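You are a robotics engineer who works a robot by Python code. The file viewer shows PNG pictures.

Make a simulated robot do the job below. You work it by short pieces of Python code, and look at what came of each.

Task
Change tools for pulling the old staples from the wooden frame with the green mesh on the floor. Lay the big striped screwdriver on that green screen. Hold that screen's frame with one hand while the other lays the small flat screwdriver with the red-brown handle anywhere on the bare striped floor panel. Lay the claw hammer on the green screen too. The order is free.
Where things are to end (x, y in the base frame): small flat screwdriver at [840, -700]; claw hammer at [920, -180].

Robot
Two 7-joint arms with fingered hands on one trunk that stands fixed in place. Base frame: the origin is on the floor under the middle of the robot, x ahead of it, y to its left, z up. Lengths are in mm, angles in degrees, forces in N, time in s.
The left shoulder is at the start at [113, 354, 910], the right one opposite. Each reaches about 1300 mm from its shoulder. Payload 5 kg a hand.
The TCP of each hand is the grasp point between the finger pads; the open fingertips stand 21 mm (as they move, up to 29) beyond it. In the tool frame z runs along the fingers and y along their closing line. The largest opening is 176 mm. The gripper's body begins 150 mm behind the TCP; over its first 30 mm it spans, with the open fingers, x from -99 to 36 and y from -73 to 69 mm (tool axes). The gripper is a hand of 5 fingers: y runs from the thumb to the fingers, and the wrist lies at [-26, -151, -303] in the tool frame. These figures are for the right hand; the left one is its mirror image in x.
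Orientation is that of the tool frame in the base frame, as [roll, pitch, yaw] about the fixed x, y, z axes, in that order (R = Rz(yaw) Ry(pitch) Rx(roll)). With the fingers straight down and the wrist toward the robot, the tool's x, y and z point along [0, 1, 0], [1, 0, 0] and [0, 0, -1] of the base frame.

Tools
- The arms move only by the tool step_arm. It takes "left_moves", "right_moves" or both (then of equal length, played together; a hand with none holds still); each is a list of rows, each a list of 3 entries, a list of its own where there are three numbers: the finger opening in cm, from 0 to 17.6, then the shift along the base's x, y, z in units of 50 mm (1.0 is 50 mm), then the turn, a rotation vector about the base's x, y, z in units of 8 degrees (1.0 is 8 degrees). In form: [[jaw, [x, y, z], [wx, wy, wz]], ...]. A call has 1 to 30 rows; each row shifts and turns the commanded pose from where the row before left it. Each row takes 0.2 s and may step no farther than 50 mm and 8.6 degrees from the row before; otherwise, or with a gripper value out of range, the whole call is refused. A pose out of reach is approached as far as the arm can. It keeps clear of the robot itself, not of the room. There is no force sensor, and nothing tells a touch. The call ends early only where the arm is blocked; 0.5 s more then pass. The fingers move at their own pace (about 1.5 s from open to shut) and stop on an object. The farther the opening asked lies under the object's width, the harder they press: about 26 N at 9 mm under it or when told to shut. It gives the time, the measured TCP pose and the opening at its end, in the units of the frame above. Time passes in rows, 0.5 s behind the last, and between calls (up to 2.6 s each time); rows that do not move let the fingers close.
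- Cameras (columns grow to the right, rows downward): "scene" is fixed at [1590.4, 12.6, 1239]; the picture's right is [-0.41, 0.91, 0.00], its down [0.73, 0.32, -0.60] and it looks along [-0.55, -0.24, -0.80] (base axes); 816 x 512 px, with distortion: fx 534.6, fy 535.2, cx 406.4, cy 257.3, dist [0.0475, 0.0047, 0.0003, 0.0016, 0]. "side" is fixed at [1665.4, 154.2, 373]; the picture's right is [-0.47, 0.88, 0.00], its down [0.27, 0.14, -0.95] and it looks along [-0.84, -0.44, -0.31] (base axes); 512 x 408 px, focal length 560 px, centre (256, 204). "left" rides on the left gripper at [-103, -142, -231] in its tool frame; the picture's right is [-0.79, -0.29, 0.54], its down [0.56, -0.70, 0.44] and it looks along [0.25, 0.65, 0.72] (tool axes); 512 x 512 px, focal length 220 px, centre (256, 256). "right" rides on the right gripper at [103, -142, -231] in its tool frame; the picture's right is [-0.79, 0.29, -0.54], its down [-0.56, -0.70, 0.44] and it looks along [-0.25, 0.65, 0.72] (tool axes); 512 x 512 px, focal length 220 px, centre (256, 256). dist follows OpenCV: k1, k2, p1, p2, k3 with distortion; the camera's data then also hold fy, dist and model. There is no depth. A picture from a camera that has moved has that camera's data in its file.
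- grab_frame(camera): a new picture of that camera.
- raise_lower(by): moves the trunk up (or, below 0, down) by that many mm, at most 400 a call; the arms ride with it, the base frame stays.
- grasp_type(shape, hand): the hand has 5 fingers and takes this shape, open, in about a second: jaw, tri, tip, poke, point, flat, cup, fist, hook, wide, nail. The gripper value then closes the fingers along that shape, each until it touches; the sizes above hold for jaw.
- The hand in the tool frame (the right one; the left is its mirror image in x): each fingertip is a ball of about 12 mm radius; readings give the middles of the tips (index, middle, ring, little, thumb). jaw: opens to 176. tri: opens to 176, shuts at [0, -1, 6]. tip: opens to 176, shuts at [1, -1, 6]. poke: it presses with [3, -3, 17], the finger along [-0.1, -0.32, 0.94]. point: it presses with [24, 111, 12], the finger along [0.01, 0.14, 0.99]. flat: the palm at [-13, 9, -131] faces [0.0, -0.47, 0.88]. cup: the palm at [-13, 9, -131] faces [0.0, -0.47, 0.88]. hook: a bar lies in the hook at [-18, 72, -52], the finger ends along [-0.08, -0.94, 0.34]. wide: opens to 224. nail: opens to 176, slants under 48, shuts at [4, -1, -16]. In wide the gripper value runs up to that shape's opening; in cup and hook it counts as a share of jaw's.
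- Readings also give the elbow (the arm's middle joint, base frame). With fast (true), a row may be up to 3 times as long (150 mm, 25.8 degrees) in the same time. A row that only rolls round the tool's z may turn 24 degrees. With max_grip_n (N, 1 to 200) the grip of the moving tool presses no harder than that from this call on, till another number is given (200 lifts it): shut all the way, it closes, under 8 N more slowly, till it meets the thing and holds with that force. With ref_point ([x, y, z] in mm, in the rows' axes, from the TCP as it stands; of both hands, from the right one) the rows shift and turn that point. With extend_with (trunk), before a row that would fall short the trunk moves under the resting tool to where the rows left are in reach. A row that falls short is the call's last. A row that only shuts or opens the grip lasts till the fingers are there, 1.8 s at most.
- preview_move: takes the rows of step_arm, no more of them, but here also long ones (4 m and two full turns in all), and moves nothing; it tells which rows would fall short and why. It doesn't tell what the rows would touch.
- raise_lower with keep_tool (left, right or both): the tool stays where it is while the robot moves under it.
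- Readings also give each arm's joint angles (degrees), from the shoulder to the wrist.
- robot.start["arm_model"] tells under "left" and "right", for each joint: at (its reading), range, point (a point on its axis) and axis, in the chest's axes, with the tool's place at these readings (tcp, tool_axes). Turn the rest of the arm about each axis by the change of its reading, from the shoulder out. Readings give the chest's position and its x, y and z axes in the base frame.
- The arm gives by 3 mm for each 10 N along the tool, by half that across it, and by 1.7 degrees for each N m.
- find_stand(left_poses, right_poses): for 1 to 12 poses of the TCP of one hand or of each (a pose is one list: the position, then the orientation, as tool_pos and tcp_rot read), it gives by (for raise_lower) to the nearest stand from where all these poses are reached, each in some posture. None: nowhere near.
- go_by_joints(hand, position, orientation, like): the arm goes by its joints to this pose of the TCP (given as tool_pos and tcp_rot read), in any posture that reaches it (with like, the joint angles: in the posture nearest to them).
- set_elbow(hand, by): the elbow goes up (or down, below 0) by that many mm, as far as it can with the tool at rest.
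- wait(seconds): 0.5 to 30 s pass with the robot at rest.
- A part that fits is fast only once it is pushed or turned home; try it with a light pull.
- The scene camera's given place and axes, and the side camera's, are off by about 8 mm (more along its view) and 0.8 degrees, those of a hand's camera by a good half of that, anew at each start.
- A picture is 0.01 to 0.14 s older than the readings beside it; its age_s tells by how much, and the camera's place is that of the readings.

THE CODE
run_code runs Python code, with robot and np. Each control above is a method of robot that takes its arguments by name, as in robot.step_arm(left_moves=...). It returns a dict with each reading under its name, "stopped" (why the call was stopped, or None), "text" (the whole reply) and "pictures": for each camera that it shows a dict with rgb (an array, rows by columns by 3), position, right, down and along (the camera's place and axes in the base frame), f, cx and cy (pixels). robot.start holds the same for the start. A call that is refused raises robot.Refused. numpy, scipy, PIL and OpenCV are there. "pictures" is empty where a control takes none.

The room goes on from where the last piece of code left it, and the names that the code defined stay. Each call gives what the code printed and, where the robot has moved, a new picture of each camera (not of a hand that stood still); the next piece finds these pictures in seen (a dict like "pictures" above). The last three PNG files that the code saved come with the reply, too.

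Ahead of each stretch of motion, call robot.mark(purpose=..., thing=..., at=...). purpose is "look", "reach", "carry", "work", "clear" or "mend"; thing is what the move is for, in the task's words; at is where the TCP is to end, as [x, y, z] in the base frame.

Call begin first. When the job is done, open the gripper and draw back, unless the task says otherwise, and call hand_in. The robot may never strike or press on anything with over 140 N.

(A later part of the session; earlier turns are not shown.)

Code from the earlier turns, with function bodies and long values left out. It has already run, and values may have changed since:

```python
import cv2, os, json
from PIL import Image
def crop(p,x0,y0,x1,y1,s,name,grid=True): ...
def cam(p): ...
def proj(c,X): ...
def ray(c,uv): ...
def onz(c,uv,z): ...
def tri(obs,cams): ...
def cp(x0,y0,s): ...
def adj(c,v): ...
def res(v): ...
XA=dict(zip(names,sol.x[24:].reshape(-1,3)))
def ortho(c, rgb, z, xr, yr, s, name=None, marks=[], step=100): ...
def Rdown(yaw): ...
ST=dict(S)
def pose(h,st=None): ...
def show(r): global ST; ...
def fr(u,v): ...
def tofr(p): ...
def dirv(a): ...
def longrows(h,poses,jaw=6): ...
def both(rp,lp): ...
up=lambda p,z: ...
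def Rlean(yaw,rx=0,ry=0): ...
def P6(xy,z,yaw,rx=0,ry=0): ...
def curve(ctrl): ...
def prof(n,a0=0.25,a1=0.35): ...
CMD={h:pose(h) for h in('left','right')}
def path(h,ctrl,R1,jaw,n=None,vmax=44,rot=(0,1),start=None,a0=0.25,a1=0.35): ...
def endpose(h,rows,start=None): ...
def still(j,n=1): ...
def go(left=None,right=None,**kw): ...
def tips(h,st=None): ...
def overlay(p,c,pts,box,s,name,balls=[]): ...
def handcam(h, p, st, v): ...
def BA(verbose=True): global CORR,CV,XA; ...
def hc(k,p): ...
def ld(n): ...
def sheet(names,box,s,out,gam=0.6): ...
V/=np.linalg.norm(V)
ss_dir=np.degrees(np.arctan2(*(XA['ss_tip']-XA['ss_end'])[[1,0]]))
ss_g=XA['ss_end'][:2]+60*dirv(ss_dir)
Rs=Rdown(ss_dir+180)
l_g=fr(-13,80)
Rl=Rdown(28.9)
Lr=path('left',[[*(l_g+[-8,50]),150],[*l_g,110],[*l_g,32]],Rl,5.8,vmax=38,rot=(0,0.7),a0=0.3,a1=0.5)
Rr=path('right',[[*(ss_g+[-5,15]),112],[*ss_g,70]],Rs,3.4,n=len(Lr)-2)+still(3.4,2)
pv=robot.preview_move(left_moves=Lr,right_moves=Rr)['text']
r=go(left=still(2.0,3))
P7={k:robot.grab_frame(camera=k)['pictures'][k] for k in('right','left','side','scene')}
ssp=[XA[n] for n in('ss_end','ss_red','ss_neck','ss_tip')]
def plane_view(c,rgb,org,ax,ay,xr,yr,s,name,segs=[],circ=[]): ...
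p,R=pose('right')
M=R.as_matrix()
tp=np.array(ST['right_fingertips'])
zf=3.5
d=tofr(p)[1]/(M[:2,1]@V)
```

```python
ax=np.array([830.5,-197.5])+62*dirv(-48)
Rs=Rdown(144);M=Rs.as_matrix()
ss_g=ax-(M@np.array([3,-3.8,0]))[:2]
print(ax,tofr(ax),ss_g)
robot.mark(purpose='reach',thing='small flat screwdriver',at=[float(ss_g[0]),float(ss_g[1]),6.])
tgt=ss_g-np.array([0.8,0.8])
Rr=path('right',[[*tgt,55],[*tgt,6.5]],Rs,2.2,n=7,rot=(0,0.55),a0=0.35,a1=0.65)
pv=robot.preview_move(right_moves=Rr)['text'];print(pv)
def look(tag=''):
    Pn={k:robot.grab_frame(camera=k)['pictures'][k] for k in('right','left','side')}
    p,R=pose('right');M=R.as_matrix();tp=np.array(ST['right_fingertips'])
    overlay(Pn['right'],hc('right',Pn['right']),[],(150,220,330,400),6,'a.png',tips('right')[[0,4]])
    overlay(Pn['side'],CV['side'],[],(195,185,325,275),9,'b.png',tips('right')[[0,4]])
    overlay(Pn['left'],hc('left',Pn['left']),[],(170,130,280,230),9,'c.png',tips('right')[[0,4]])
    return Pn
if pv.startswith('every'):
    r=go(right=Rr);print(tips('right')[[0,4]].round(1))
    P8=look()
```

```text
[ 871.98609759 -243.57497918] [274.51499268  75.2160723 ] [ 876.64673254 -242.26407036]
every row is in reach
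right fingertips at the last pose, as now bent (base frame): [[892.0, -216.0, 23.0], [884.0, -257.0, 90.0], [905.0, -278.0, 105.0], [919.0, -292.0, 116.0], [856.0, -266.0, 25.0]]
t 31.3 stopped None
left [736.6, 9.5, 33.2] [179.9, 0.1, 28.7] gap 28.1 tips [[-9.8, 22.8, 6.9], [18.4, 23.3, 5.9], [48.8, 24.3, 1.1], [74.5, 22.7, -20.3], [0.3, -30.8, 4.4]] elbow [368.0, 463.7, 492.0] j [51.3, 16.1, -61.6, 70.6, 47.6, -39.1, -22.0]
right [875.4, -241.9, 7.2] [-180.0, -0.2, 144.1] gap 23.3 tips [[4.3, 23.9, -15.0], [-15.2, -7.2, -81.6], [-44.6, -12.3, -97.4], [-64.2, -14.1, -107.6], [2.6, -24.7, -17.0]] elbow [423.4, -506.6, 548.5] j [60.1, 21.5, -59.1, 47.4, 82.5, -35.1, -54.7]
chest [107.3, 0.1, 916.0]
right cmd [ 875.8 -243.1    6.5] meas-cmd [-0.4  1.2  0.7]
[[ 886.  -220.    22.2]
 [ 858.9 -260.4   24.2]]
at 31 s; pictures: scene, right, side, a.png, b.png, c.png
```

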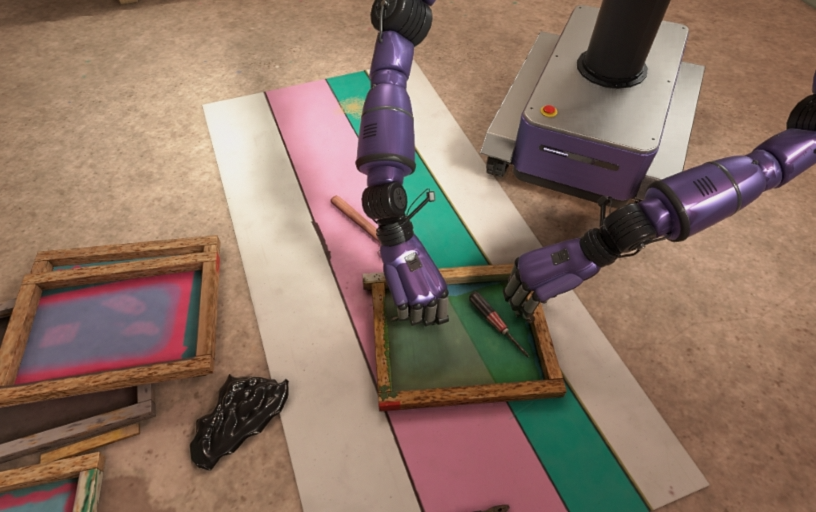

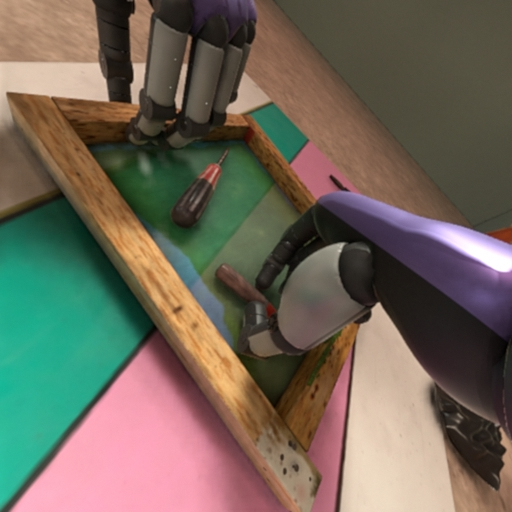

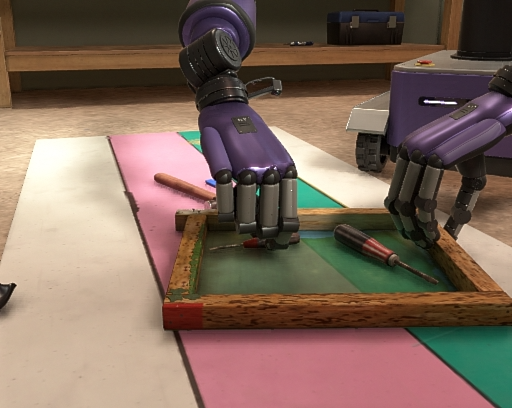

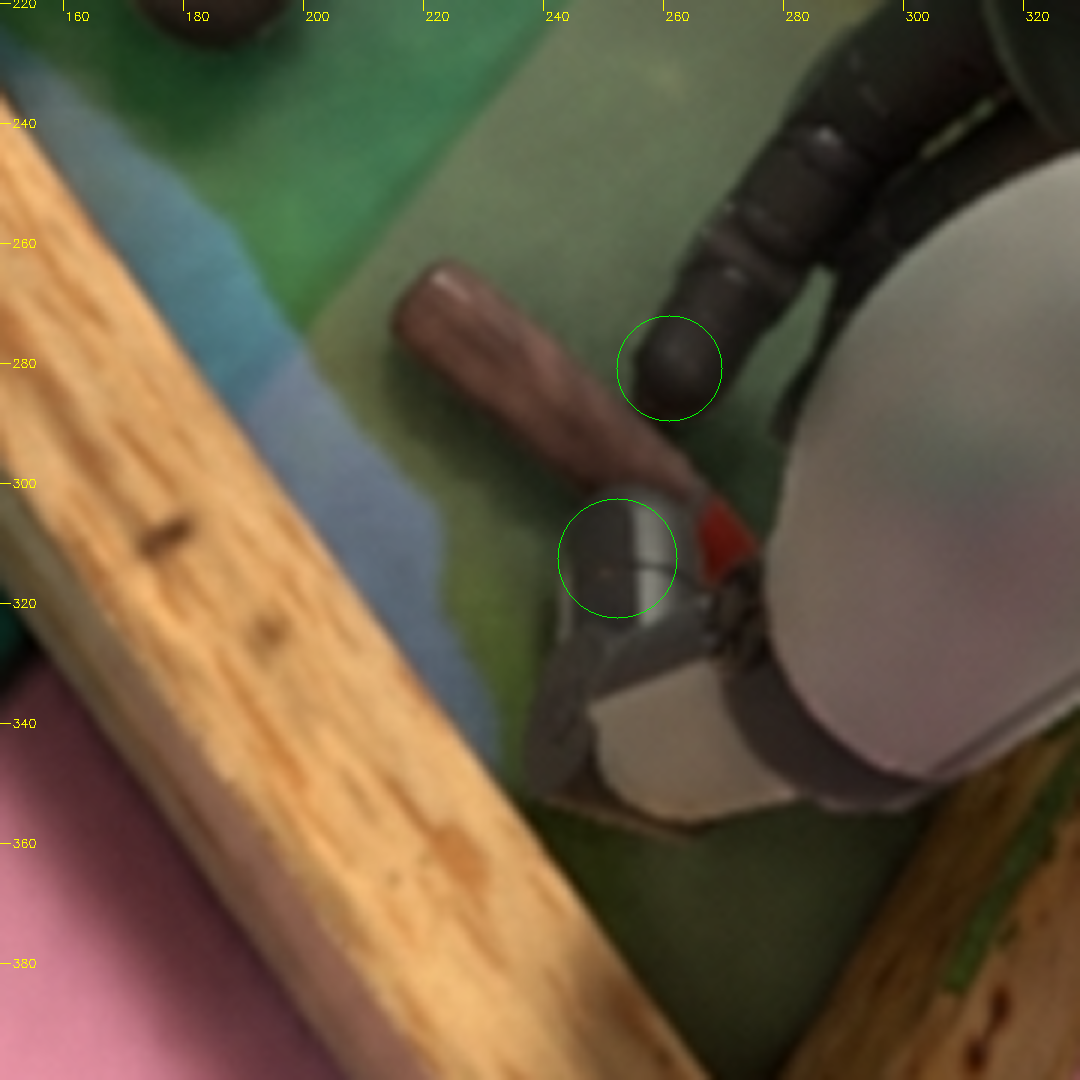

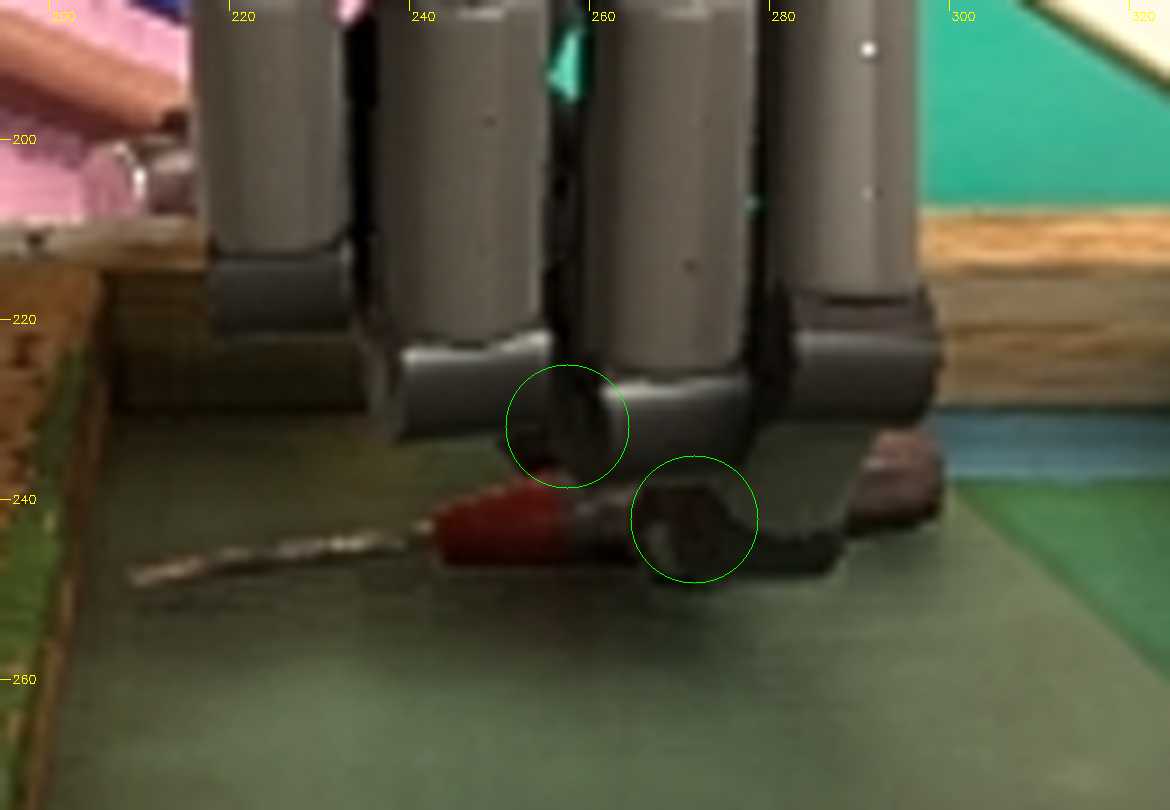

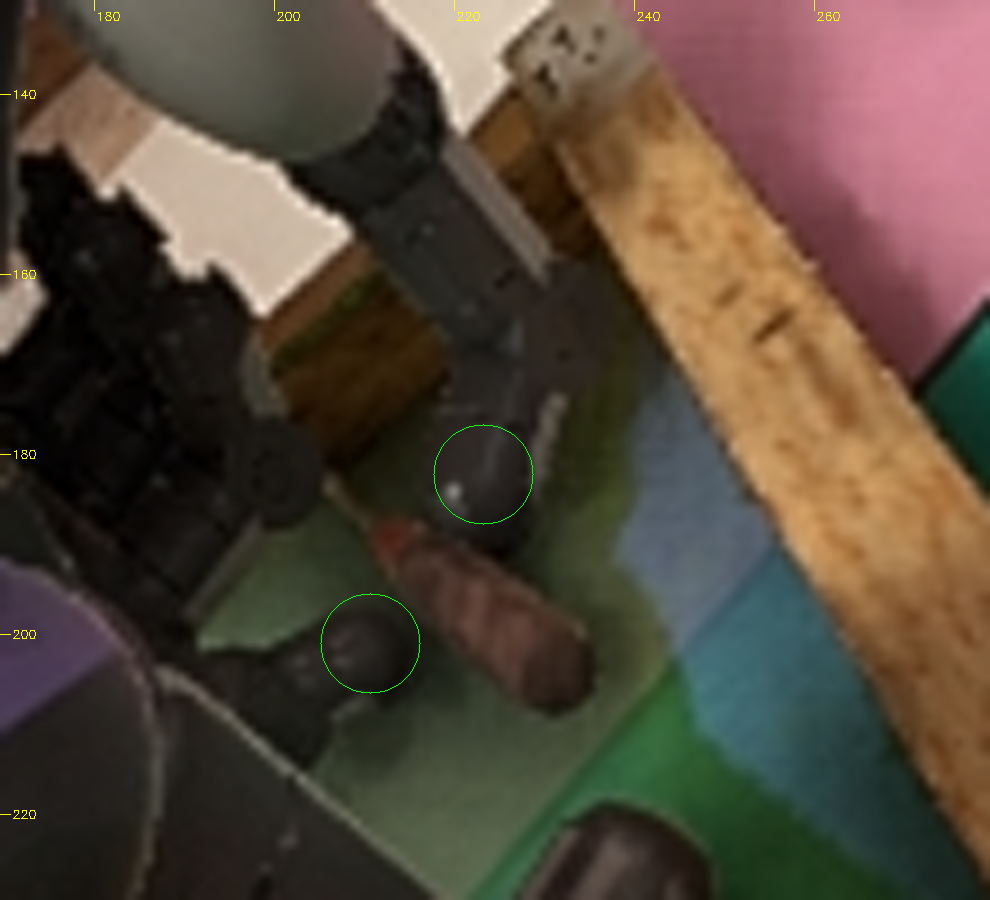

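```python
r=go(right=[[2.2,[0,0,-2.5/50],[0,0,0]]]+still(0,8),max_grip_n=8)
print(tips('right')[[0,4]].round(1))
P9=look()
```

```text
t 34.3 stopped None
left [736.9, 9.4, 33.1] [179.7, 0.0, 28.8] gap 28.5 tips [[-11.2, 22.4, 6.0], [18.4, 23.3, 5.9], [47.6, 22.0, 2.0], [74.5, 22.7, -20.3], [0.3, -30.8, 4.4]] elbow [368.0, 463.7, 492.0] j [51.3, 16.1, -61.6, 70.7, 47.5, -38.9, -22.0]
right [876.7, -242.9, 4.9] [-180.0, -0.1, 144.1] gap 13.4 tips [[4.6, 19.4, -14.2], [-15.0, -5.7, -95.3], [-43.8, -9.8, -107.9], [-64.2, -12.1, -117.0], [3.7, -21.1, -16.7]] elbow [421.5, -507.0, 547.3] j [60.0, 21.3, -59.0, 47.0, 82.6, -34.9, -55.1]
chest [107.3, 0.0, 916.0]
right cmd [ 875.8 -243.1    4. ] meas-cmd [0.9 0.2 0.9]
[[ 884.4 -224.5   19.1]
 [ 861.4 -257.8   21.6]]
at 34 s; pictures: scene, right, side, a.png, b.png, c.png
```

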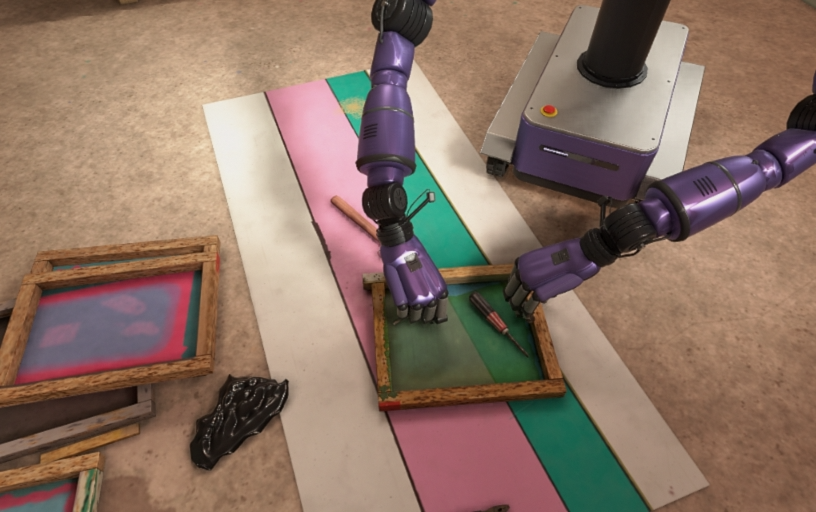

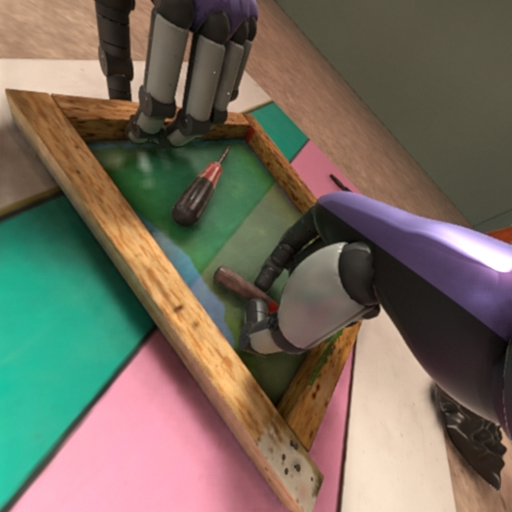

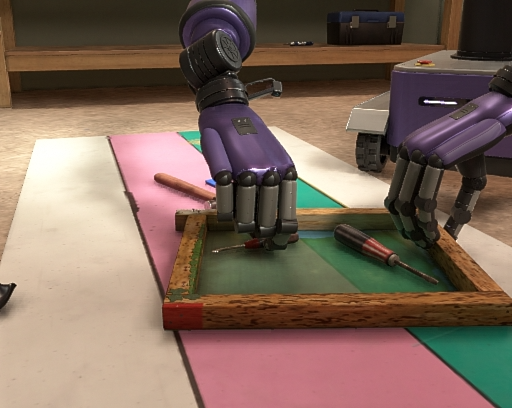

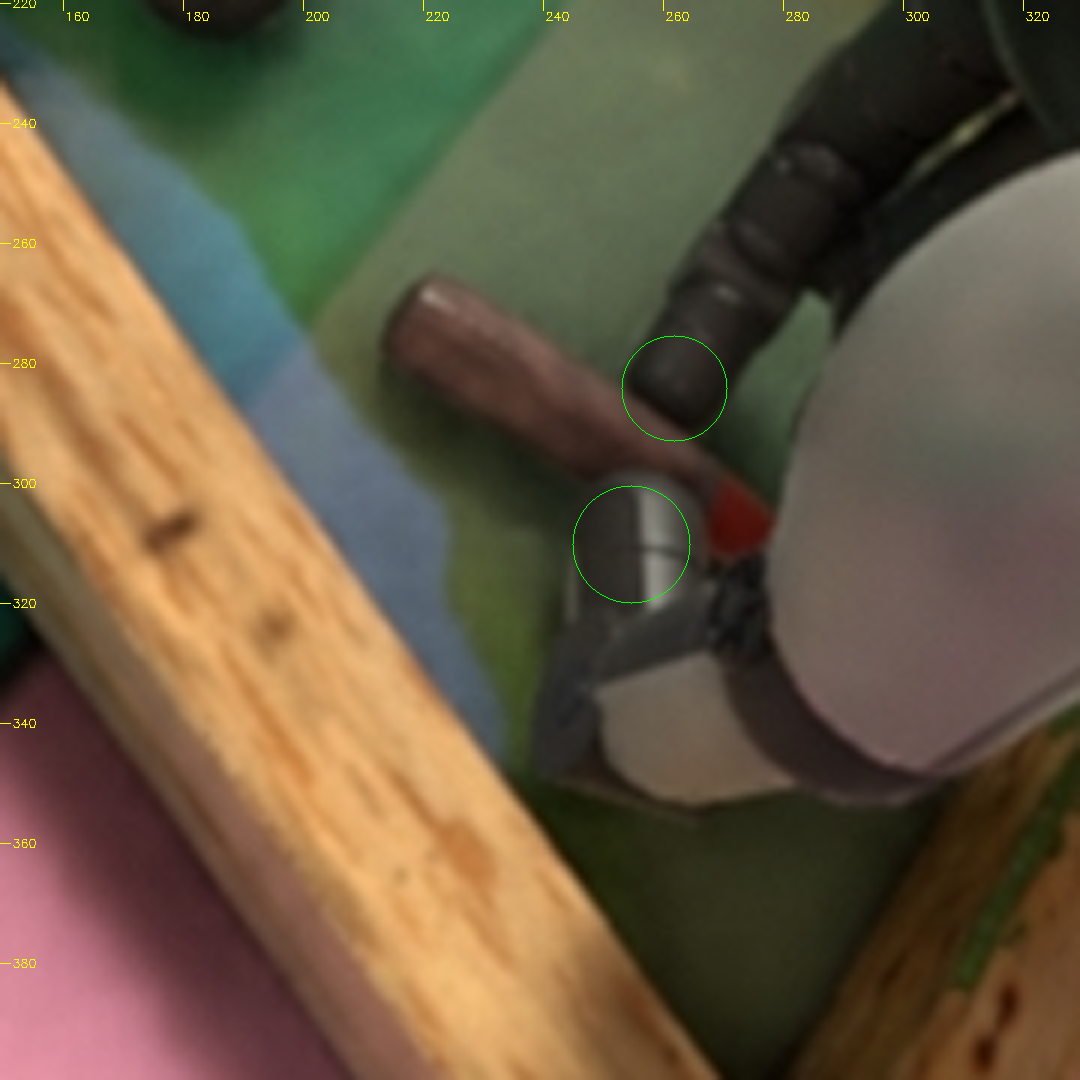

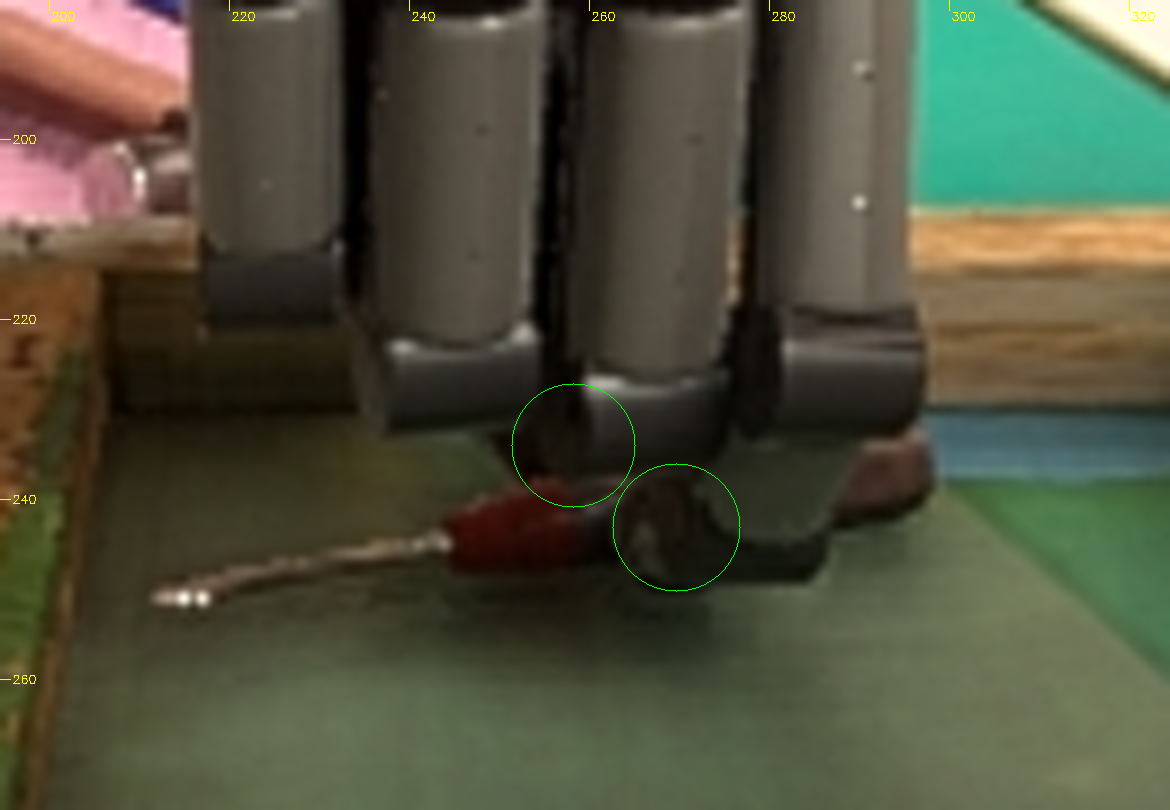

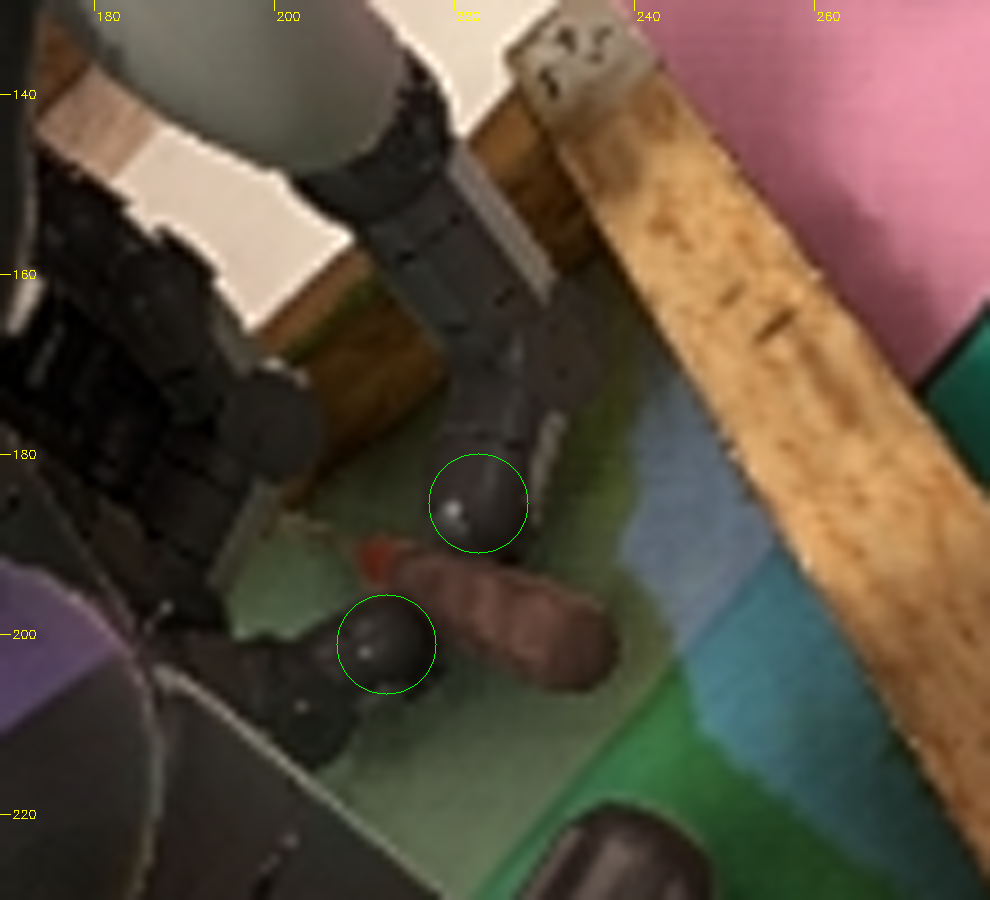

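```python
robot.mark(purpose='carry',thing='small flat screwdriver',at=[840.,-690.,5.])
r=go(right=[[0,[0,0,d/50],[0,0,0]] for d in(3,6,8,8,10,10)])
print(tips('right')[[0,4]].round(1))
P10=look();ST10=dict(ST)
```

```text
t 35.9 stopped None
left [736.9, 9.1, 33.0] [179.7, 0.1, 28.8] gap 28.6 tips [[-11.2, 22.4, 6.0], [18.4, 23.3, 5.9], [47.6, 22.0, 2.0], [74.5, 22.7, -20.3], [0.3, -30.8, 4.4]] elbow [368.4, 462.6, 494.4] j [51.3, 16.1, -61.6, 70.7, 47.5, -39.0, -22.0]
right [876.3, -242.1, 48.4] [179.9, 0.0, 144.2] gap 10.5 tips [[5.5, 16.8, -14.7], [-14.9, -4.9, -100.0], [-44.0, -8.6, -111.4], [-64.0, -9.6, -120.9], [2.8, -18.4, -17.9]] elbow [420.0, -544.0, 563.0] j [61.3, 26.0, -61.9, 56.5, 78.3, -36.0, -44.9]
chest [107.7, 0.5, 913.9]
right cmd [ 875.8 -243.1   49. ] meas-cmd [ 0.5  1.  -0.6]
[[ 881.7 -225.3   63.1]
 [ 863.2 -255.4   66.3]]
at 36 s; pictures: scene, right, side, a.png, b.png, c.png
```

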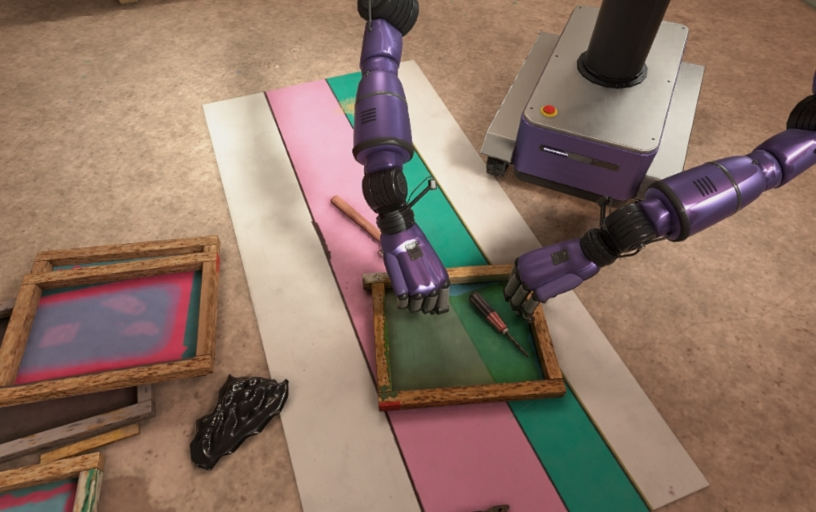

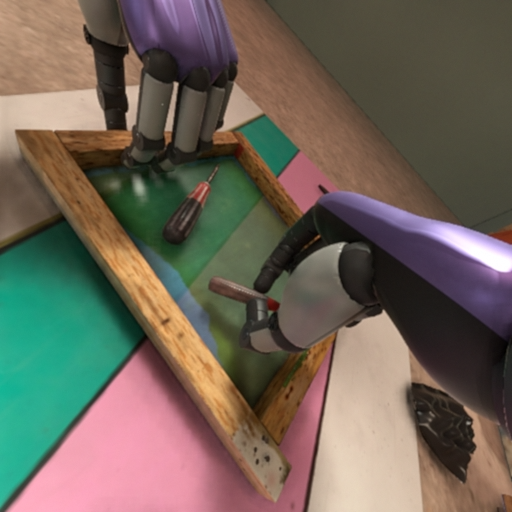

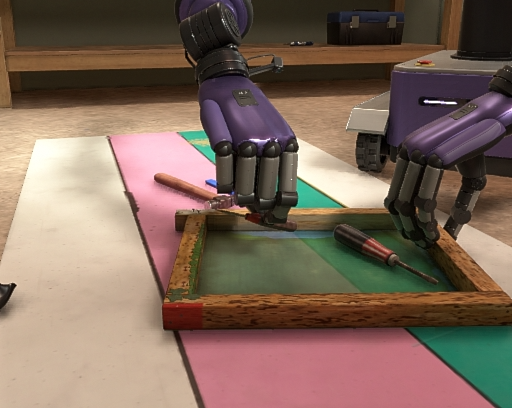

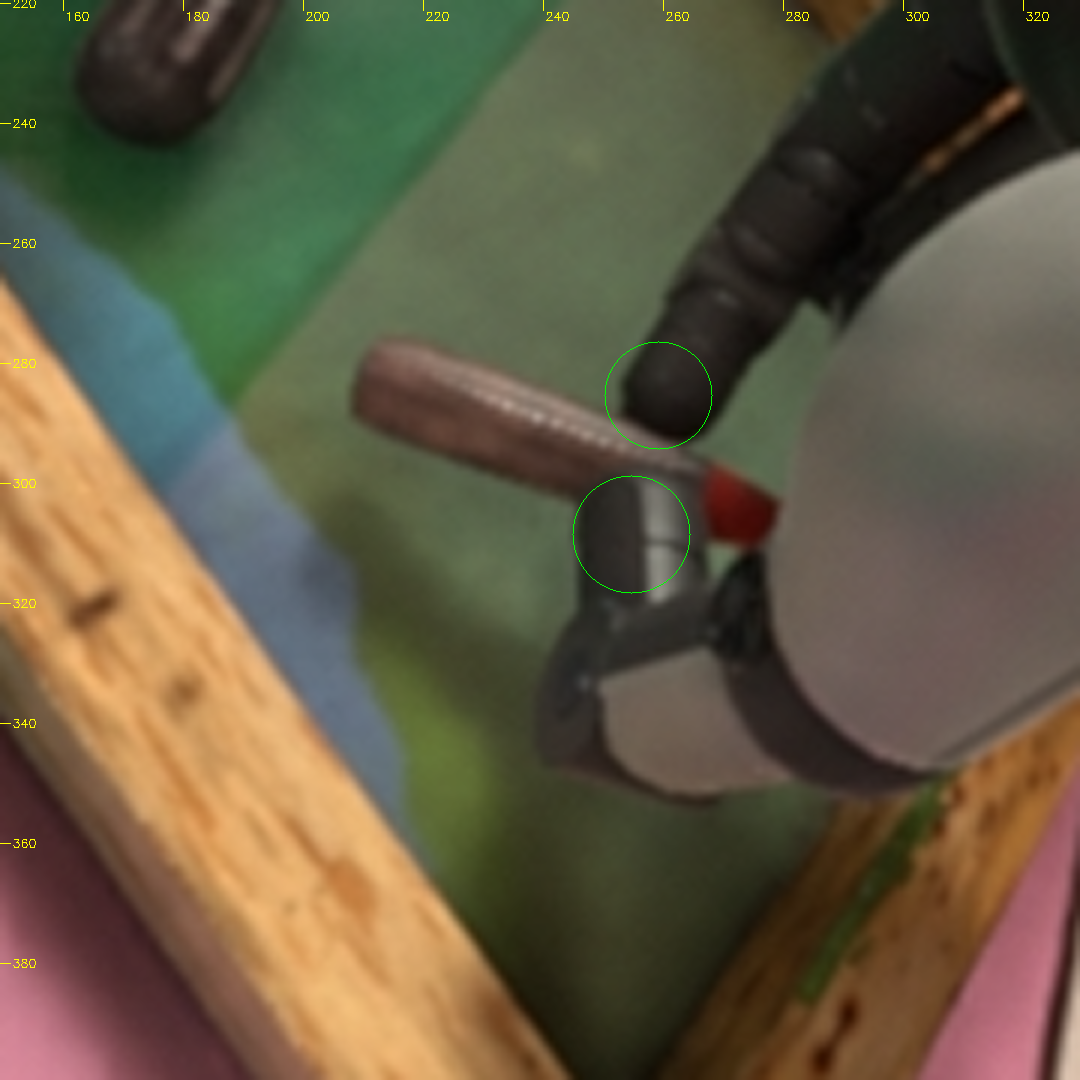

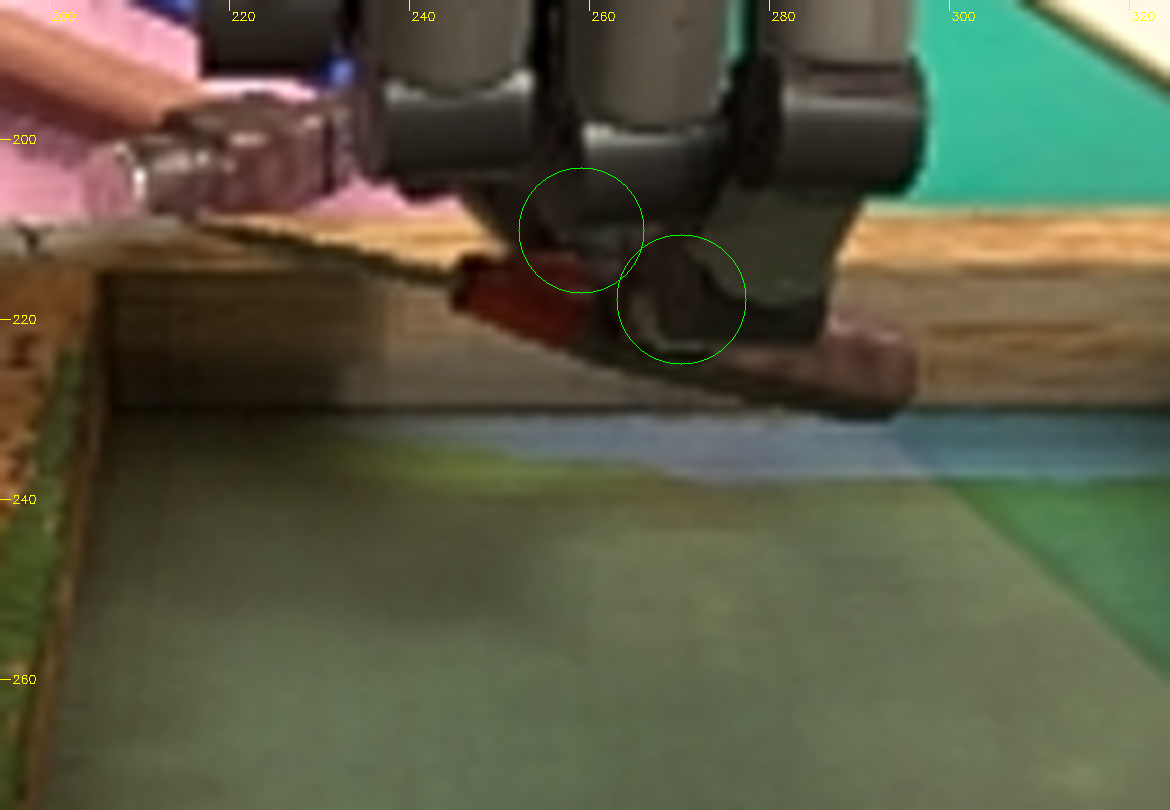

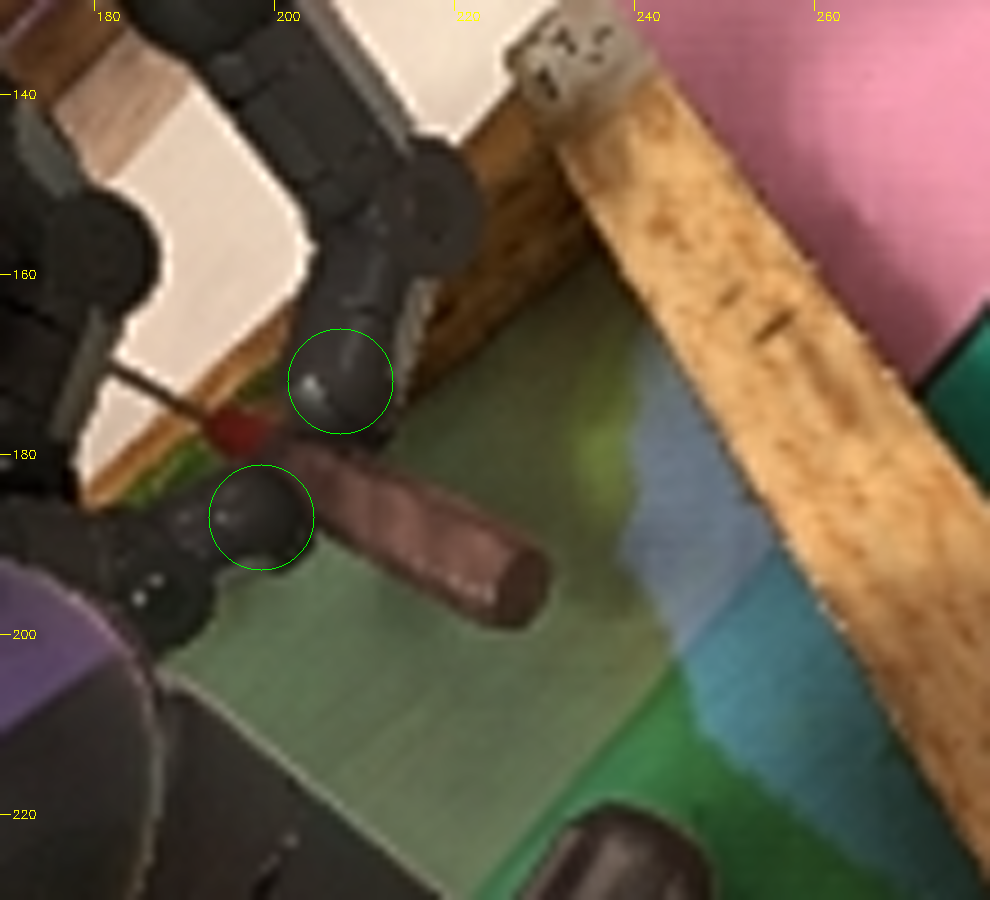

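```python
r=robot.wait(seconds=0.5);show(r)
P11=look()
```

```text
t 36.4 stopped None
left [736.9, 9.1, 33.0] [179.7, 0.1, 28.8] gap 28.6 tips [[-11.2, 22.4, 6.0], [18.4, 23.3, 5.9], [47.6, 22.0, 2.0], [74.5, 22.7, -20.3], [0.3, -30.8, 4.4]] elbow [368.4, 462.6, 494.4] j [51.3, 16.1, -61.6, 70.7, 47.5, -39.0, -22.0]
right [876.3, -242.1, 48.3] [179.9, -0.1, 144.2] gap 9.1 tips [[4.9, 17.3, -14.5], [-15.5, -3.9, -102.5], [-43.9, -6.9, -113.8], [-65.5, -10.0, -122.8], [2.8, -18.4, -17.9]] elbow [423.4, -542.7, 561.3] j [61.3, 25.9, -61.8, 56.3, 78.5, -36.1, -45.2]
chest [107.7, 0.5, 913.9]
at 36 s; pictures: scene, side, a.png, b.png, c.png
```

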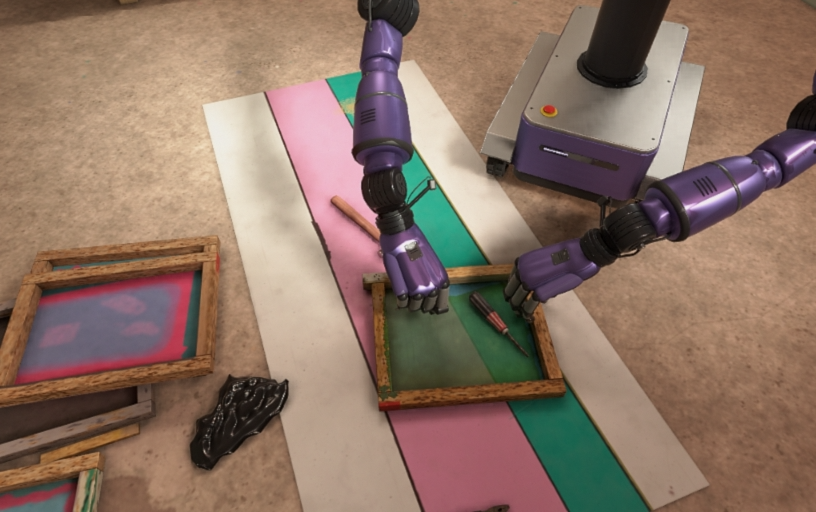

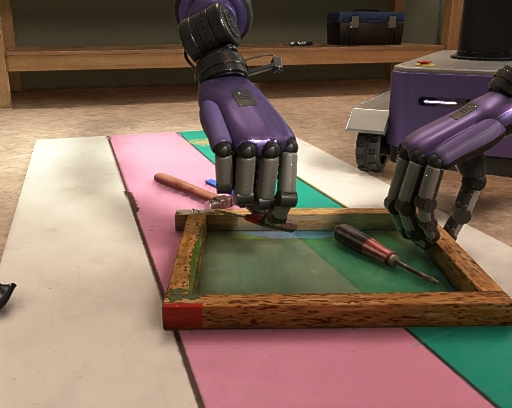

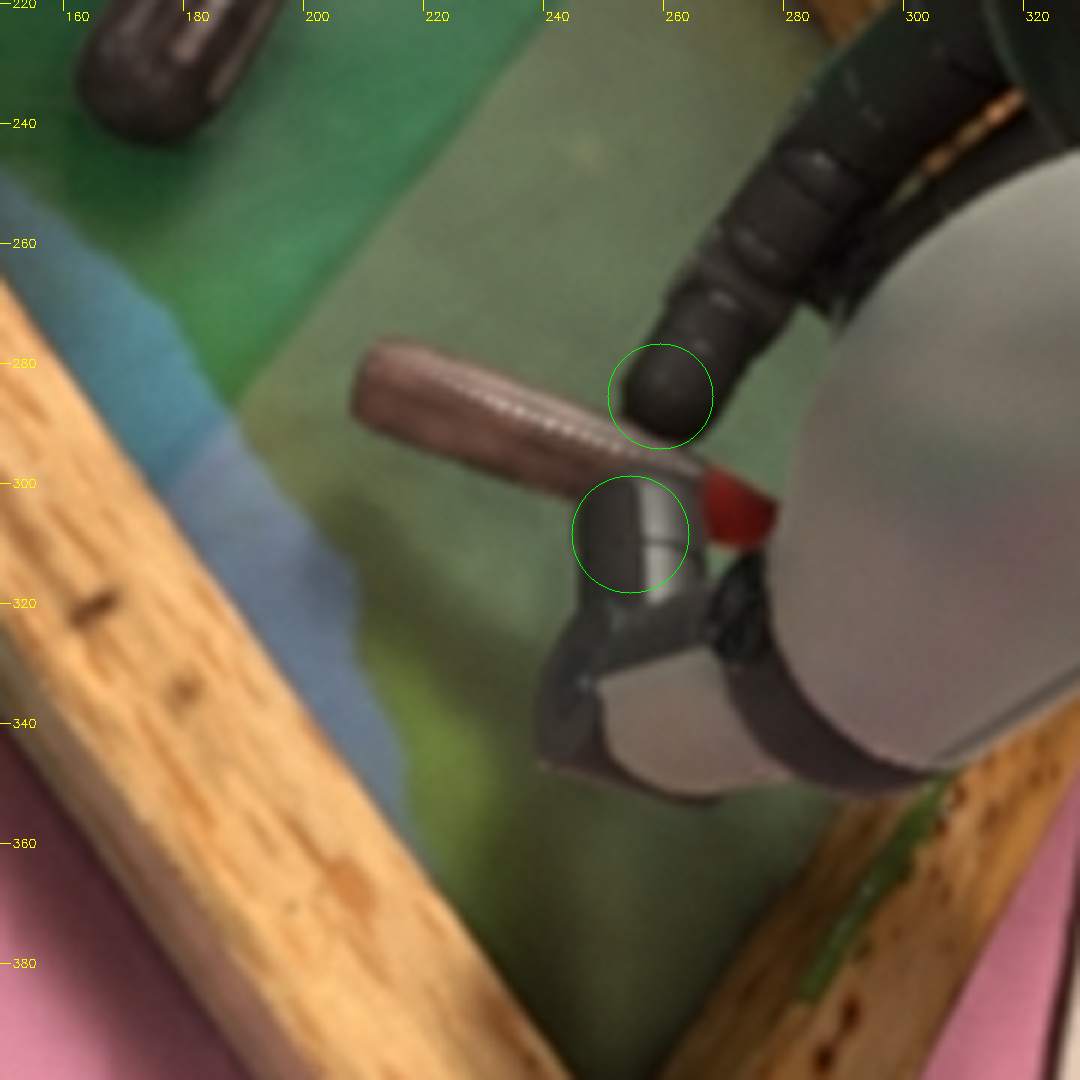

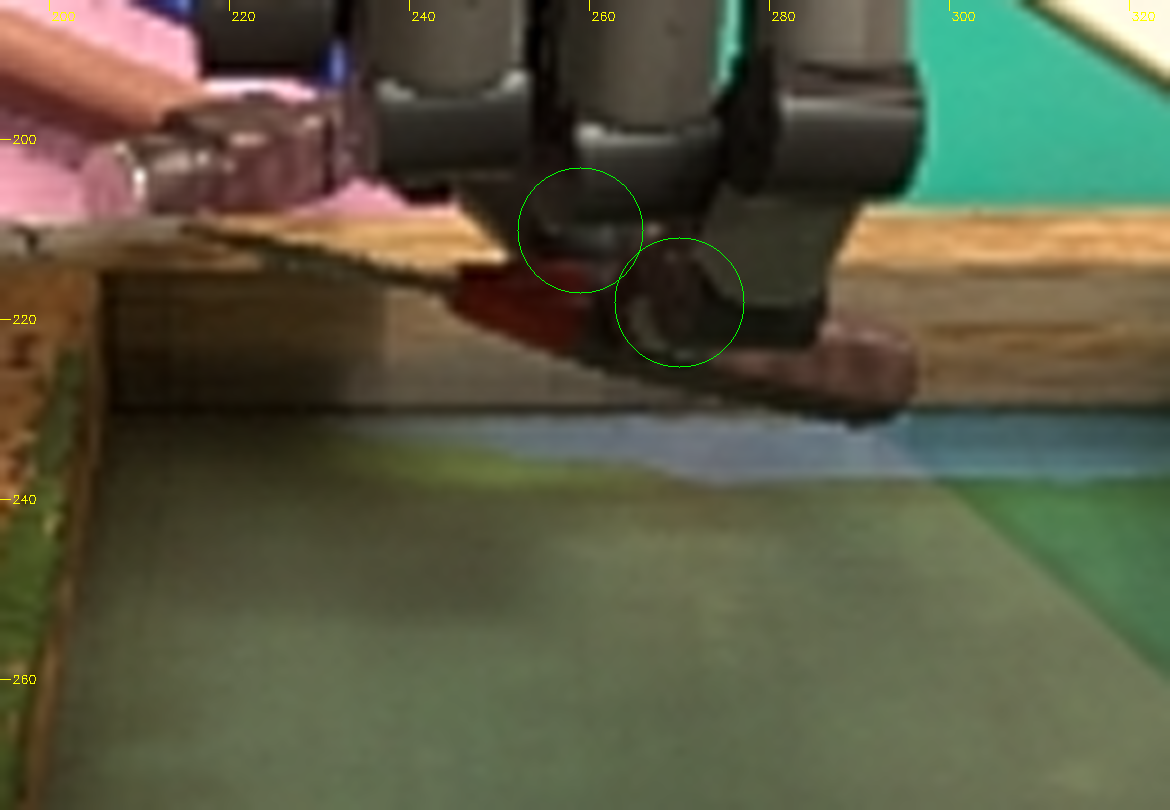

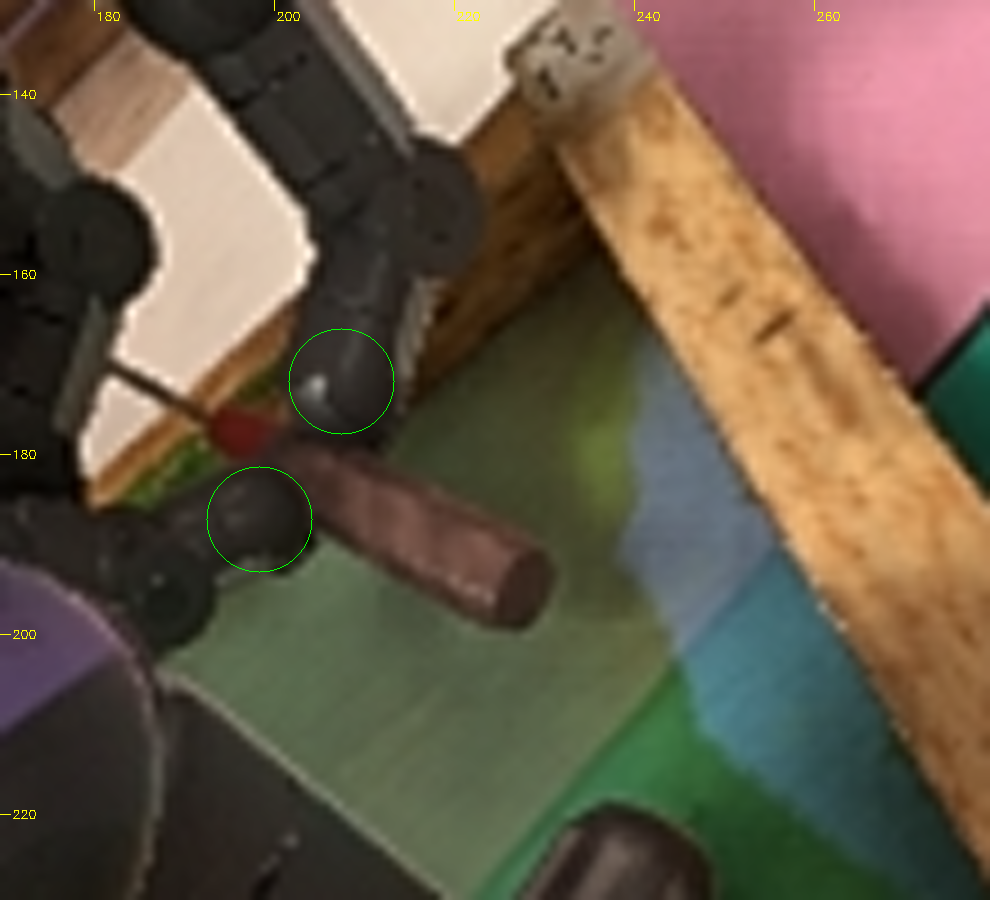

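```python
la=cp(150,220,6);lb=cp(195,185,9);lcc=cp(170,130,9)
cs={'right':hc('right',P11['right']),'left':hc('left',P11['left']),'side':CV['side']}
p,R=pose('right')
pts={'end':{'right':la(366,376),'side':lb(903,372),'left':lcc(524,585)},
'red':{'right':la(706,500),'side':lb(586,306),'left':lcc(262,446)},
'neck':{'right':la(779,528),'side':lb(450,292),'left':lcc(208,424)}}
HT={}
for n,o in pts.items():
    X=tri(o,cs);HT[n]=R.inv().apply(X-p);print(n,X.round(1),HT[n].round(1),{k:(proj(cs[k],X)[0]-uv).round(1).tolist() for k,uv in o.items()})
d=HT['neck']-HT['end'];print(np.linalg.norm(d));d/=np.linalg.norm(d);print(d,'tilt',np.degrees(np.arcsin(-d[2])),'at x=4',HT['end']+d*(4-HT['end'][0])/d[0])
```

```text
end [ 825.7 -206.5   34.2] [61.8 -0.8 14.2] {'right': [-1.1, -0.5], 'side': [-0.9, -0.2], 'left': [-0.4, 0.4]}
red [ 886.9 -246.7   62.7] [-11.2   2.5 -14.4] {'right': [-1.0, -2.0], 'side': [-2.3, -1.5], 'left': [0.8, 1.2]}
neck [ 904.7 -259.5   67. ] [-33.2   2.6 -18.7] {'right': [1.8, 0.7], 'side': [0.8, -0.5], 'left': [0.9, 0.6]}
100.63522423128563
[-0.94424024  0.03325537 -0.32757358] tilt 19.121567654889024 at x=4 [ 4.          1.25248296 -5.82816099]
at 36 s; pictures: none, as the robot has not moved
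```

```python
Rp=Rlean(105,0,16)
ss_p=np.array([840.,-700.])+5*dirv(105)
p0=CMD['right'][0]
robot.mark(purpose='carry',thing='small flat screwdriver',at=[float(ss_p[0]),float(ss_p[1]),6.])
Rr=path('right',[p0+[0,-10,45],[865,-420,100],[*(ss_p+[3,30]),75],[*ss_p,35]],Rp,0,vmax=36,rot=(0.1,0.9),a0=0.35,a1=0.4)
print(len(Rr))
pv=robot.preview_move(right_moves=Rr+[[0,[0,0,-30/50],[0,0,0]]])['text'];print(pv)
if pv.startswith('every'):
    r=go(right=Rr)
    P12={k:robot.grab_frame(camera=k)['pictures'][k] for k in('right','left','side','scene')}
    p,R=pose('right');hp=[p+R.apply(v) for v in HT.values()]
    overlay(P12['right'],hc('right',P12['right']),hp,(150,220,330,400),6,'a.png',tips('right')[[0,4]])
    u,v=proj(CV['side'],p)[0].astype(int);print(u,v)
    overlay(P12['side'],CV['side'],hp,(max(u-60,0),v-45,max(u-60,0)+120,v+35),9,'b.png',tips('right')[[0,4]])
    u,v=proj(hc('left',P12['left']),p)[0].astype(int);print(u,v)
    overlay(P12['left'],hc('left',P12['left']),hp,(u-40,max(v-40,0),u+40,max(v-40,0)+80),10,'c.png',tips('right')[[0,4]])
```

```text
20
right hand would fall short: row 18, 19, 21 (row 18: the arm is stretched; short by 9.0 mm and 0.0 degrees; the last pose is in reach with the trunk moved by -50.0 mm; with extend_with the robot looks for a place from which the rows are in reach)
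right fingertips at the last pose, as now bent (base frame): [[856.0, -689.0, 21.0], [846.0, -736.0, 100.0], [851.0, -767.0, 104.0], [854.0, -790.0, 107.0], [821.0, -701.0, 23.0]]
at 36 s; pictures: scene, side
```

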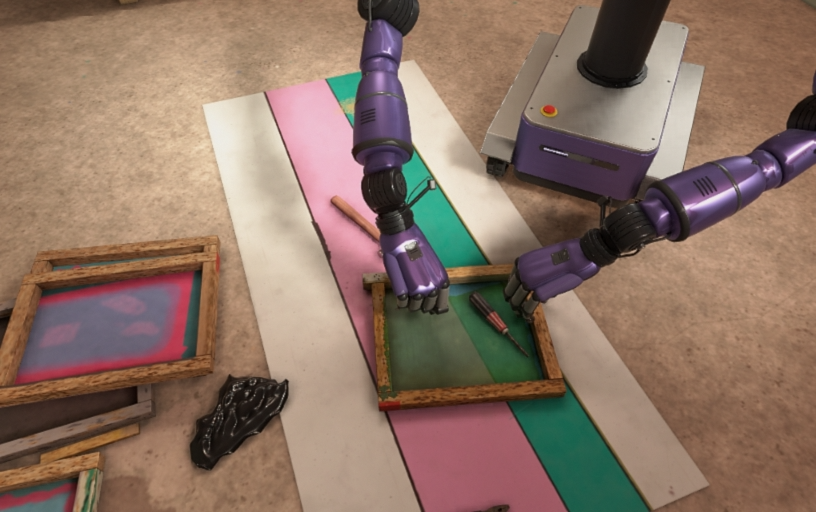

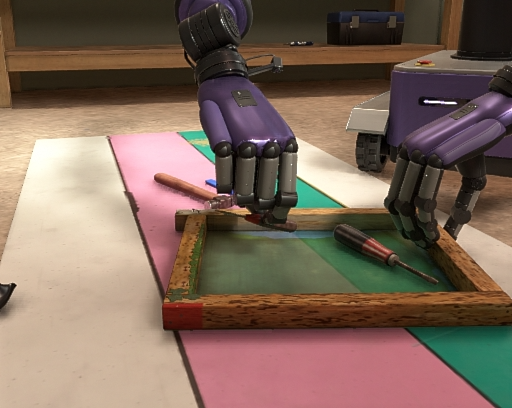

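```python
Rp=Rlean(72,0,16)
ss_p=np.array([840.,-700.])+5*dirv(72)
robot.mark(purpose='carry',thing='small flat screwdriver',at=[float(ss_p[0]),float(ss_p[1]),6.])
Rr=path('right',[p0+[0,-10,45],[865,-420,100],[*(ss_p+[3,30]),75],[*ss_p,35]],Rp,0,vmax=34,rot=(0.06,0.97),a0=0.35,a1=0.4)
print(len(Rr))
pv=robot.preview_move(right_moves=Rr+[[0,[0,0,-32/50],[0,0,0]]])['text'];print(pv)
def look2():
    Pn={k:robot.grab_frame(camera=k)['pictures'][k] for k in('right','left','side','scene')}
    p,R=pose('right');hp=[p+R.apply(v) for v in HT.values()]
    overlay(Pn['right'],hc('right',Pn['right']),hp,(150,220,330,400),6,'a.png',tips('right')[[0,4]])
    u,v=proj(CV['side'],p)[0].astype(int);print(u,v)
    overlay(Pn['side'],CV['side'],hp,(max(u-60,0),v-45,max(u-60,0)+120,v+35),9,'b.png',tips('right')[[0,4]])
    u,v=proj(hc('left',Pn['left']),p)[0].astype(int);print(u,v)
    overlay(Pn['left'],hc('left',Pn['left']),hp,(u-40,max(v-40,0),u+40,max(v-40,0)+80),10,'c.png',tips('right')[[0,4]])
    return Pn
if pv.startswith('every'):
    r=go(right=Rr)
    P12=look2()
```

```text
21
every row is in reach
right fingertips at the last pose, as now bent (base frame): [[859.0, -699.0, 19.0], [825.0, -734.0, 98.0], [813.0, -762.0, 102.0], [803.0, -783.0, 105.0], [824.0, -690.0, 21.0]]
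t 40.9 stopped None
left [736.8, 9.0, 33.0] [179.7, 0.1, 28.7] gap 28.5 tips [[-11.2, 22.4, 6.0], [18.4, 23.3, 5.9], [47.5, 22.2, -1.7], [74.5, 22.7, -20.3], [0.3, -30.8, 4.4]] elbow [369.7, 461.2, 495.3] j [51.4, 16.1, -61.7, 70.6, 47.7, -39.0, -22.2]
right [841.8, -693.6, 35.5] [-179.6, -16.1, 72.0] gap 9.0 tips [[4.9, 17.3, -14.5], [-15.5, -3.9, -102.5], [-43.9, -6.9, -113.8], [-65.5, -10.0, -122.8], [2.8, -18.4, -17.9]] elbow [279.0, -697.1, 588.6] j [45.4, 46.4, -44.4, 53.0, 73.8, -18.6, 10.4]
chest [107.6, 0.5, 914.2]
right cmd [ 841.5 -695.2   35. ] meas-cmd [0.3 1.6 0.5]
77 189
252 70
at 41 s; pictures: scene, right, side, a.png, b.png, c.png
```

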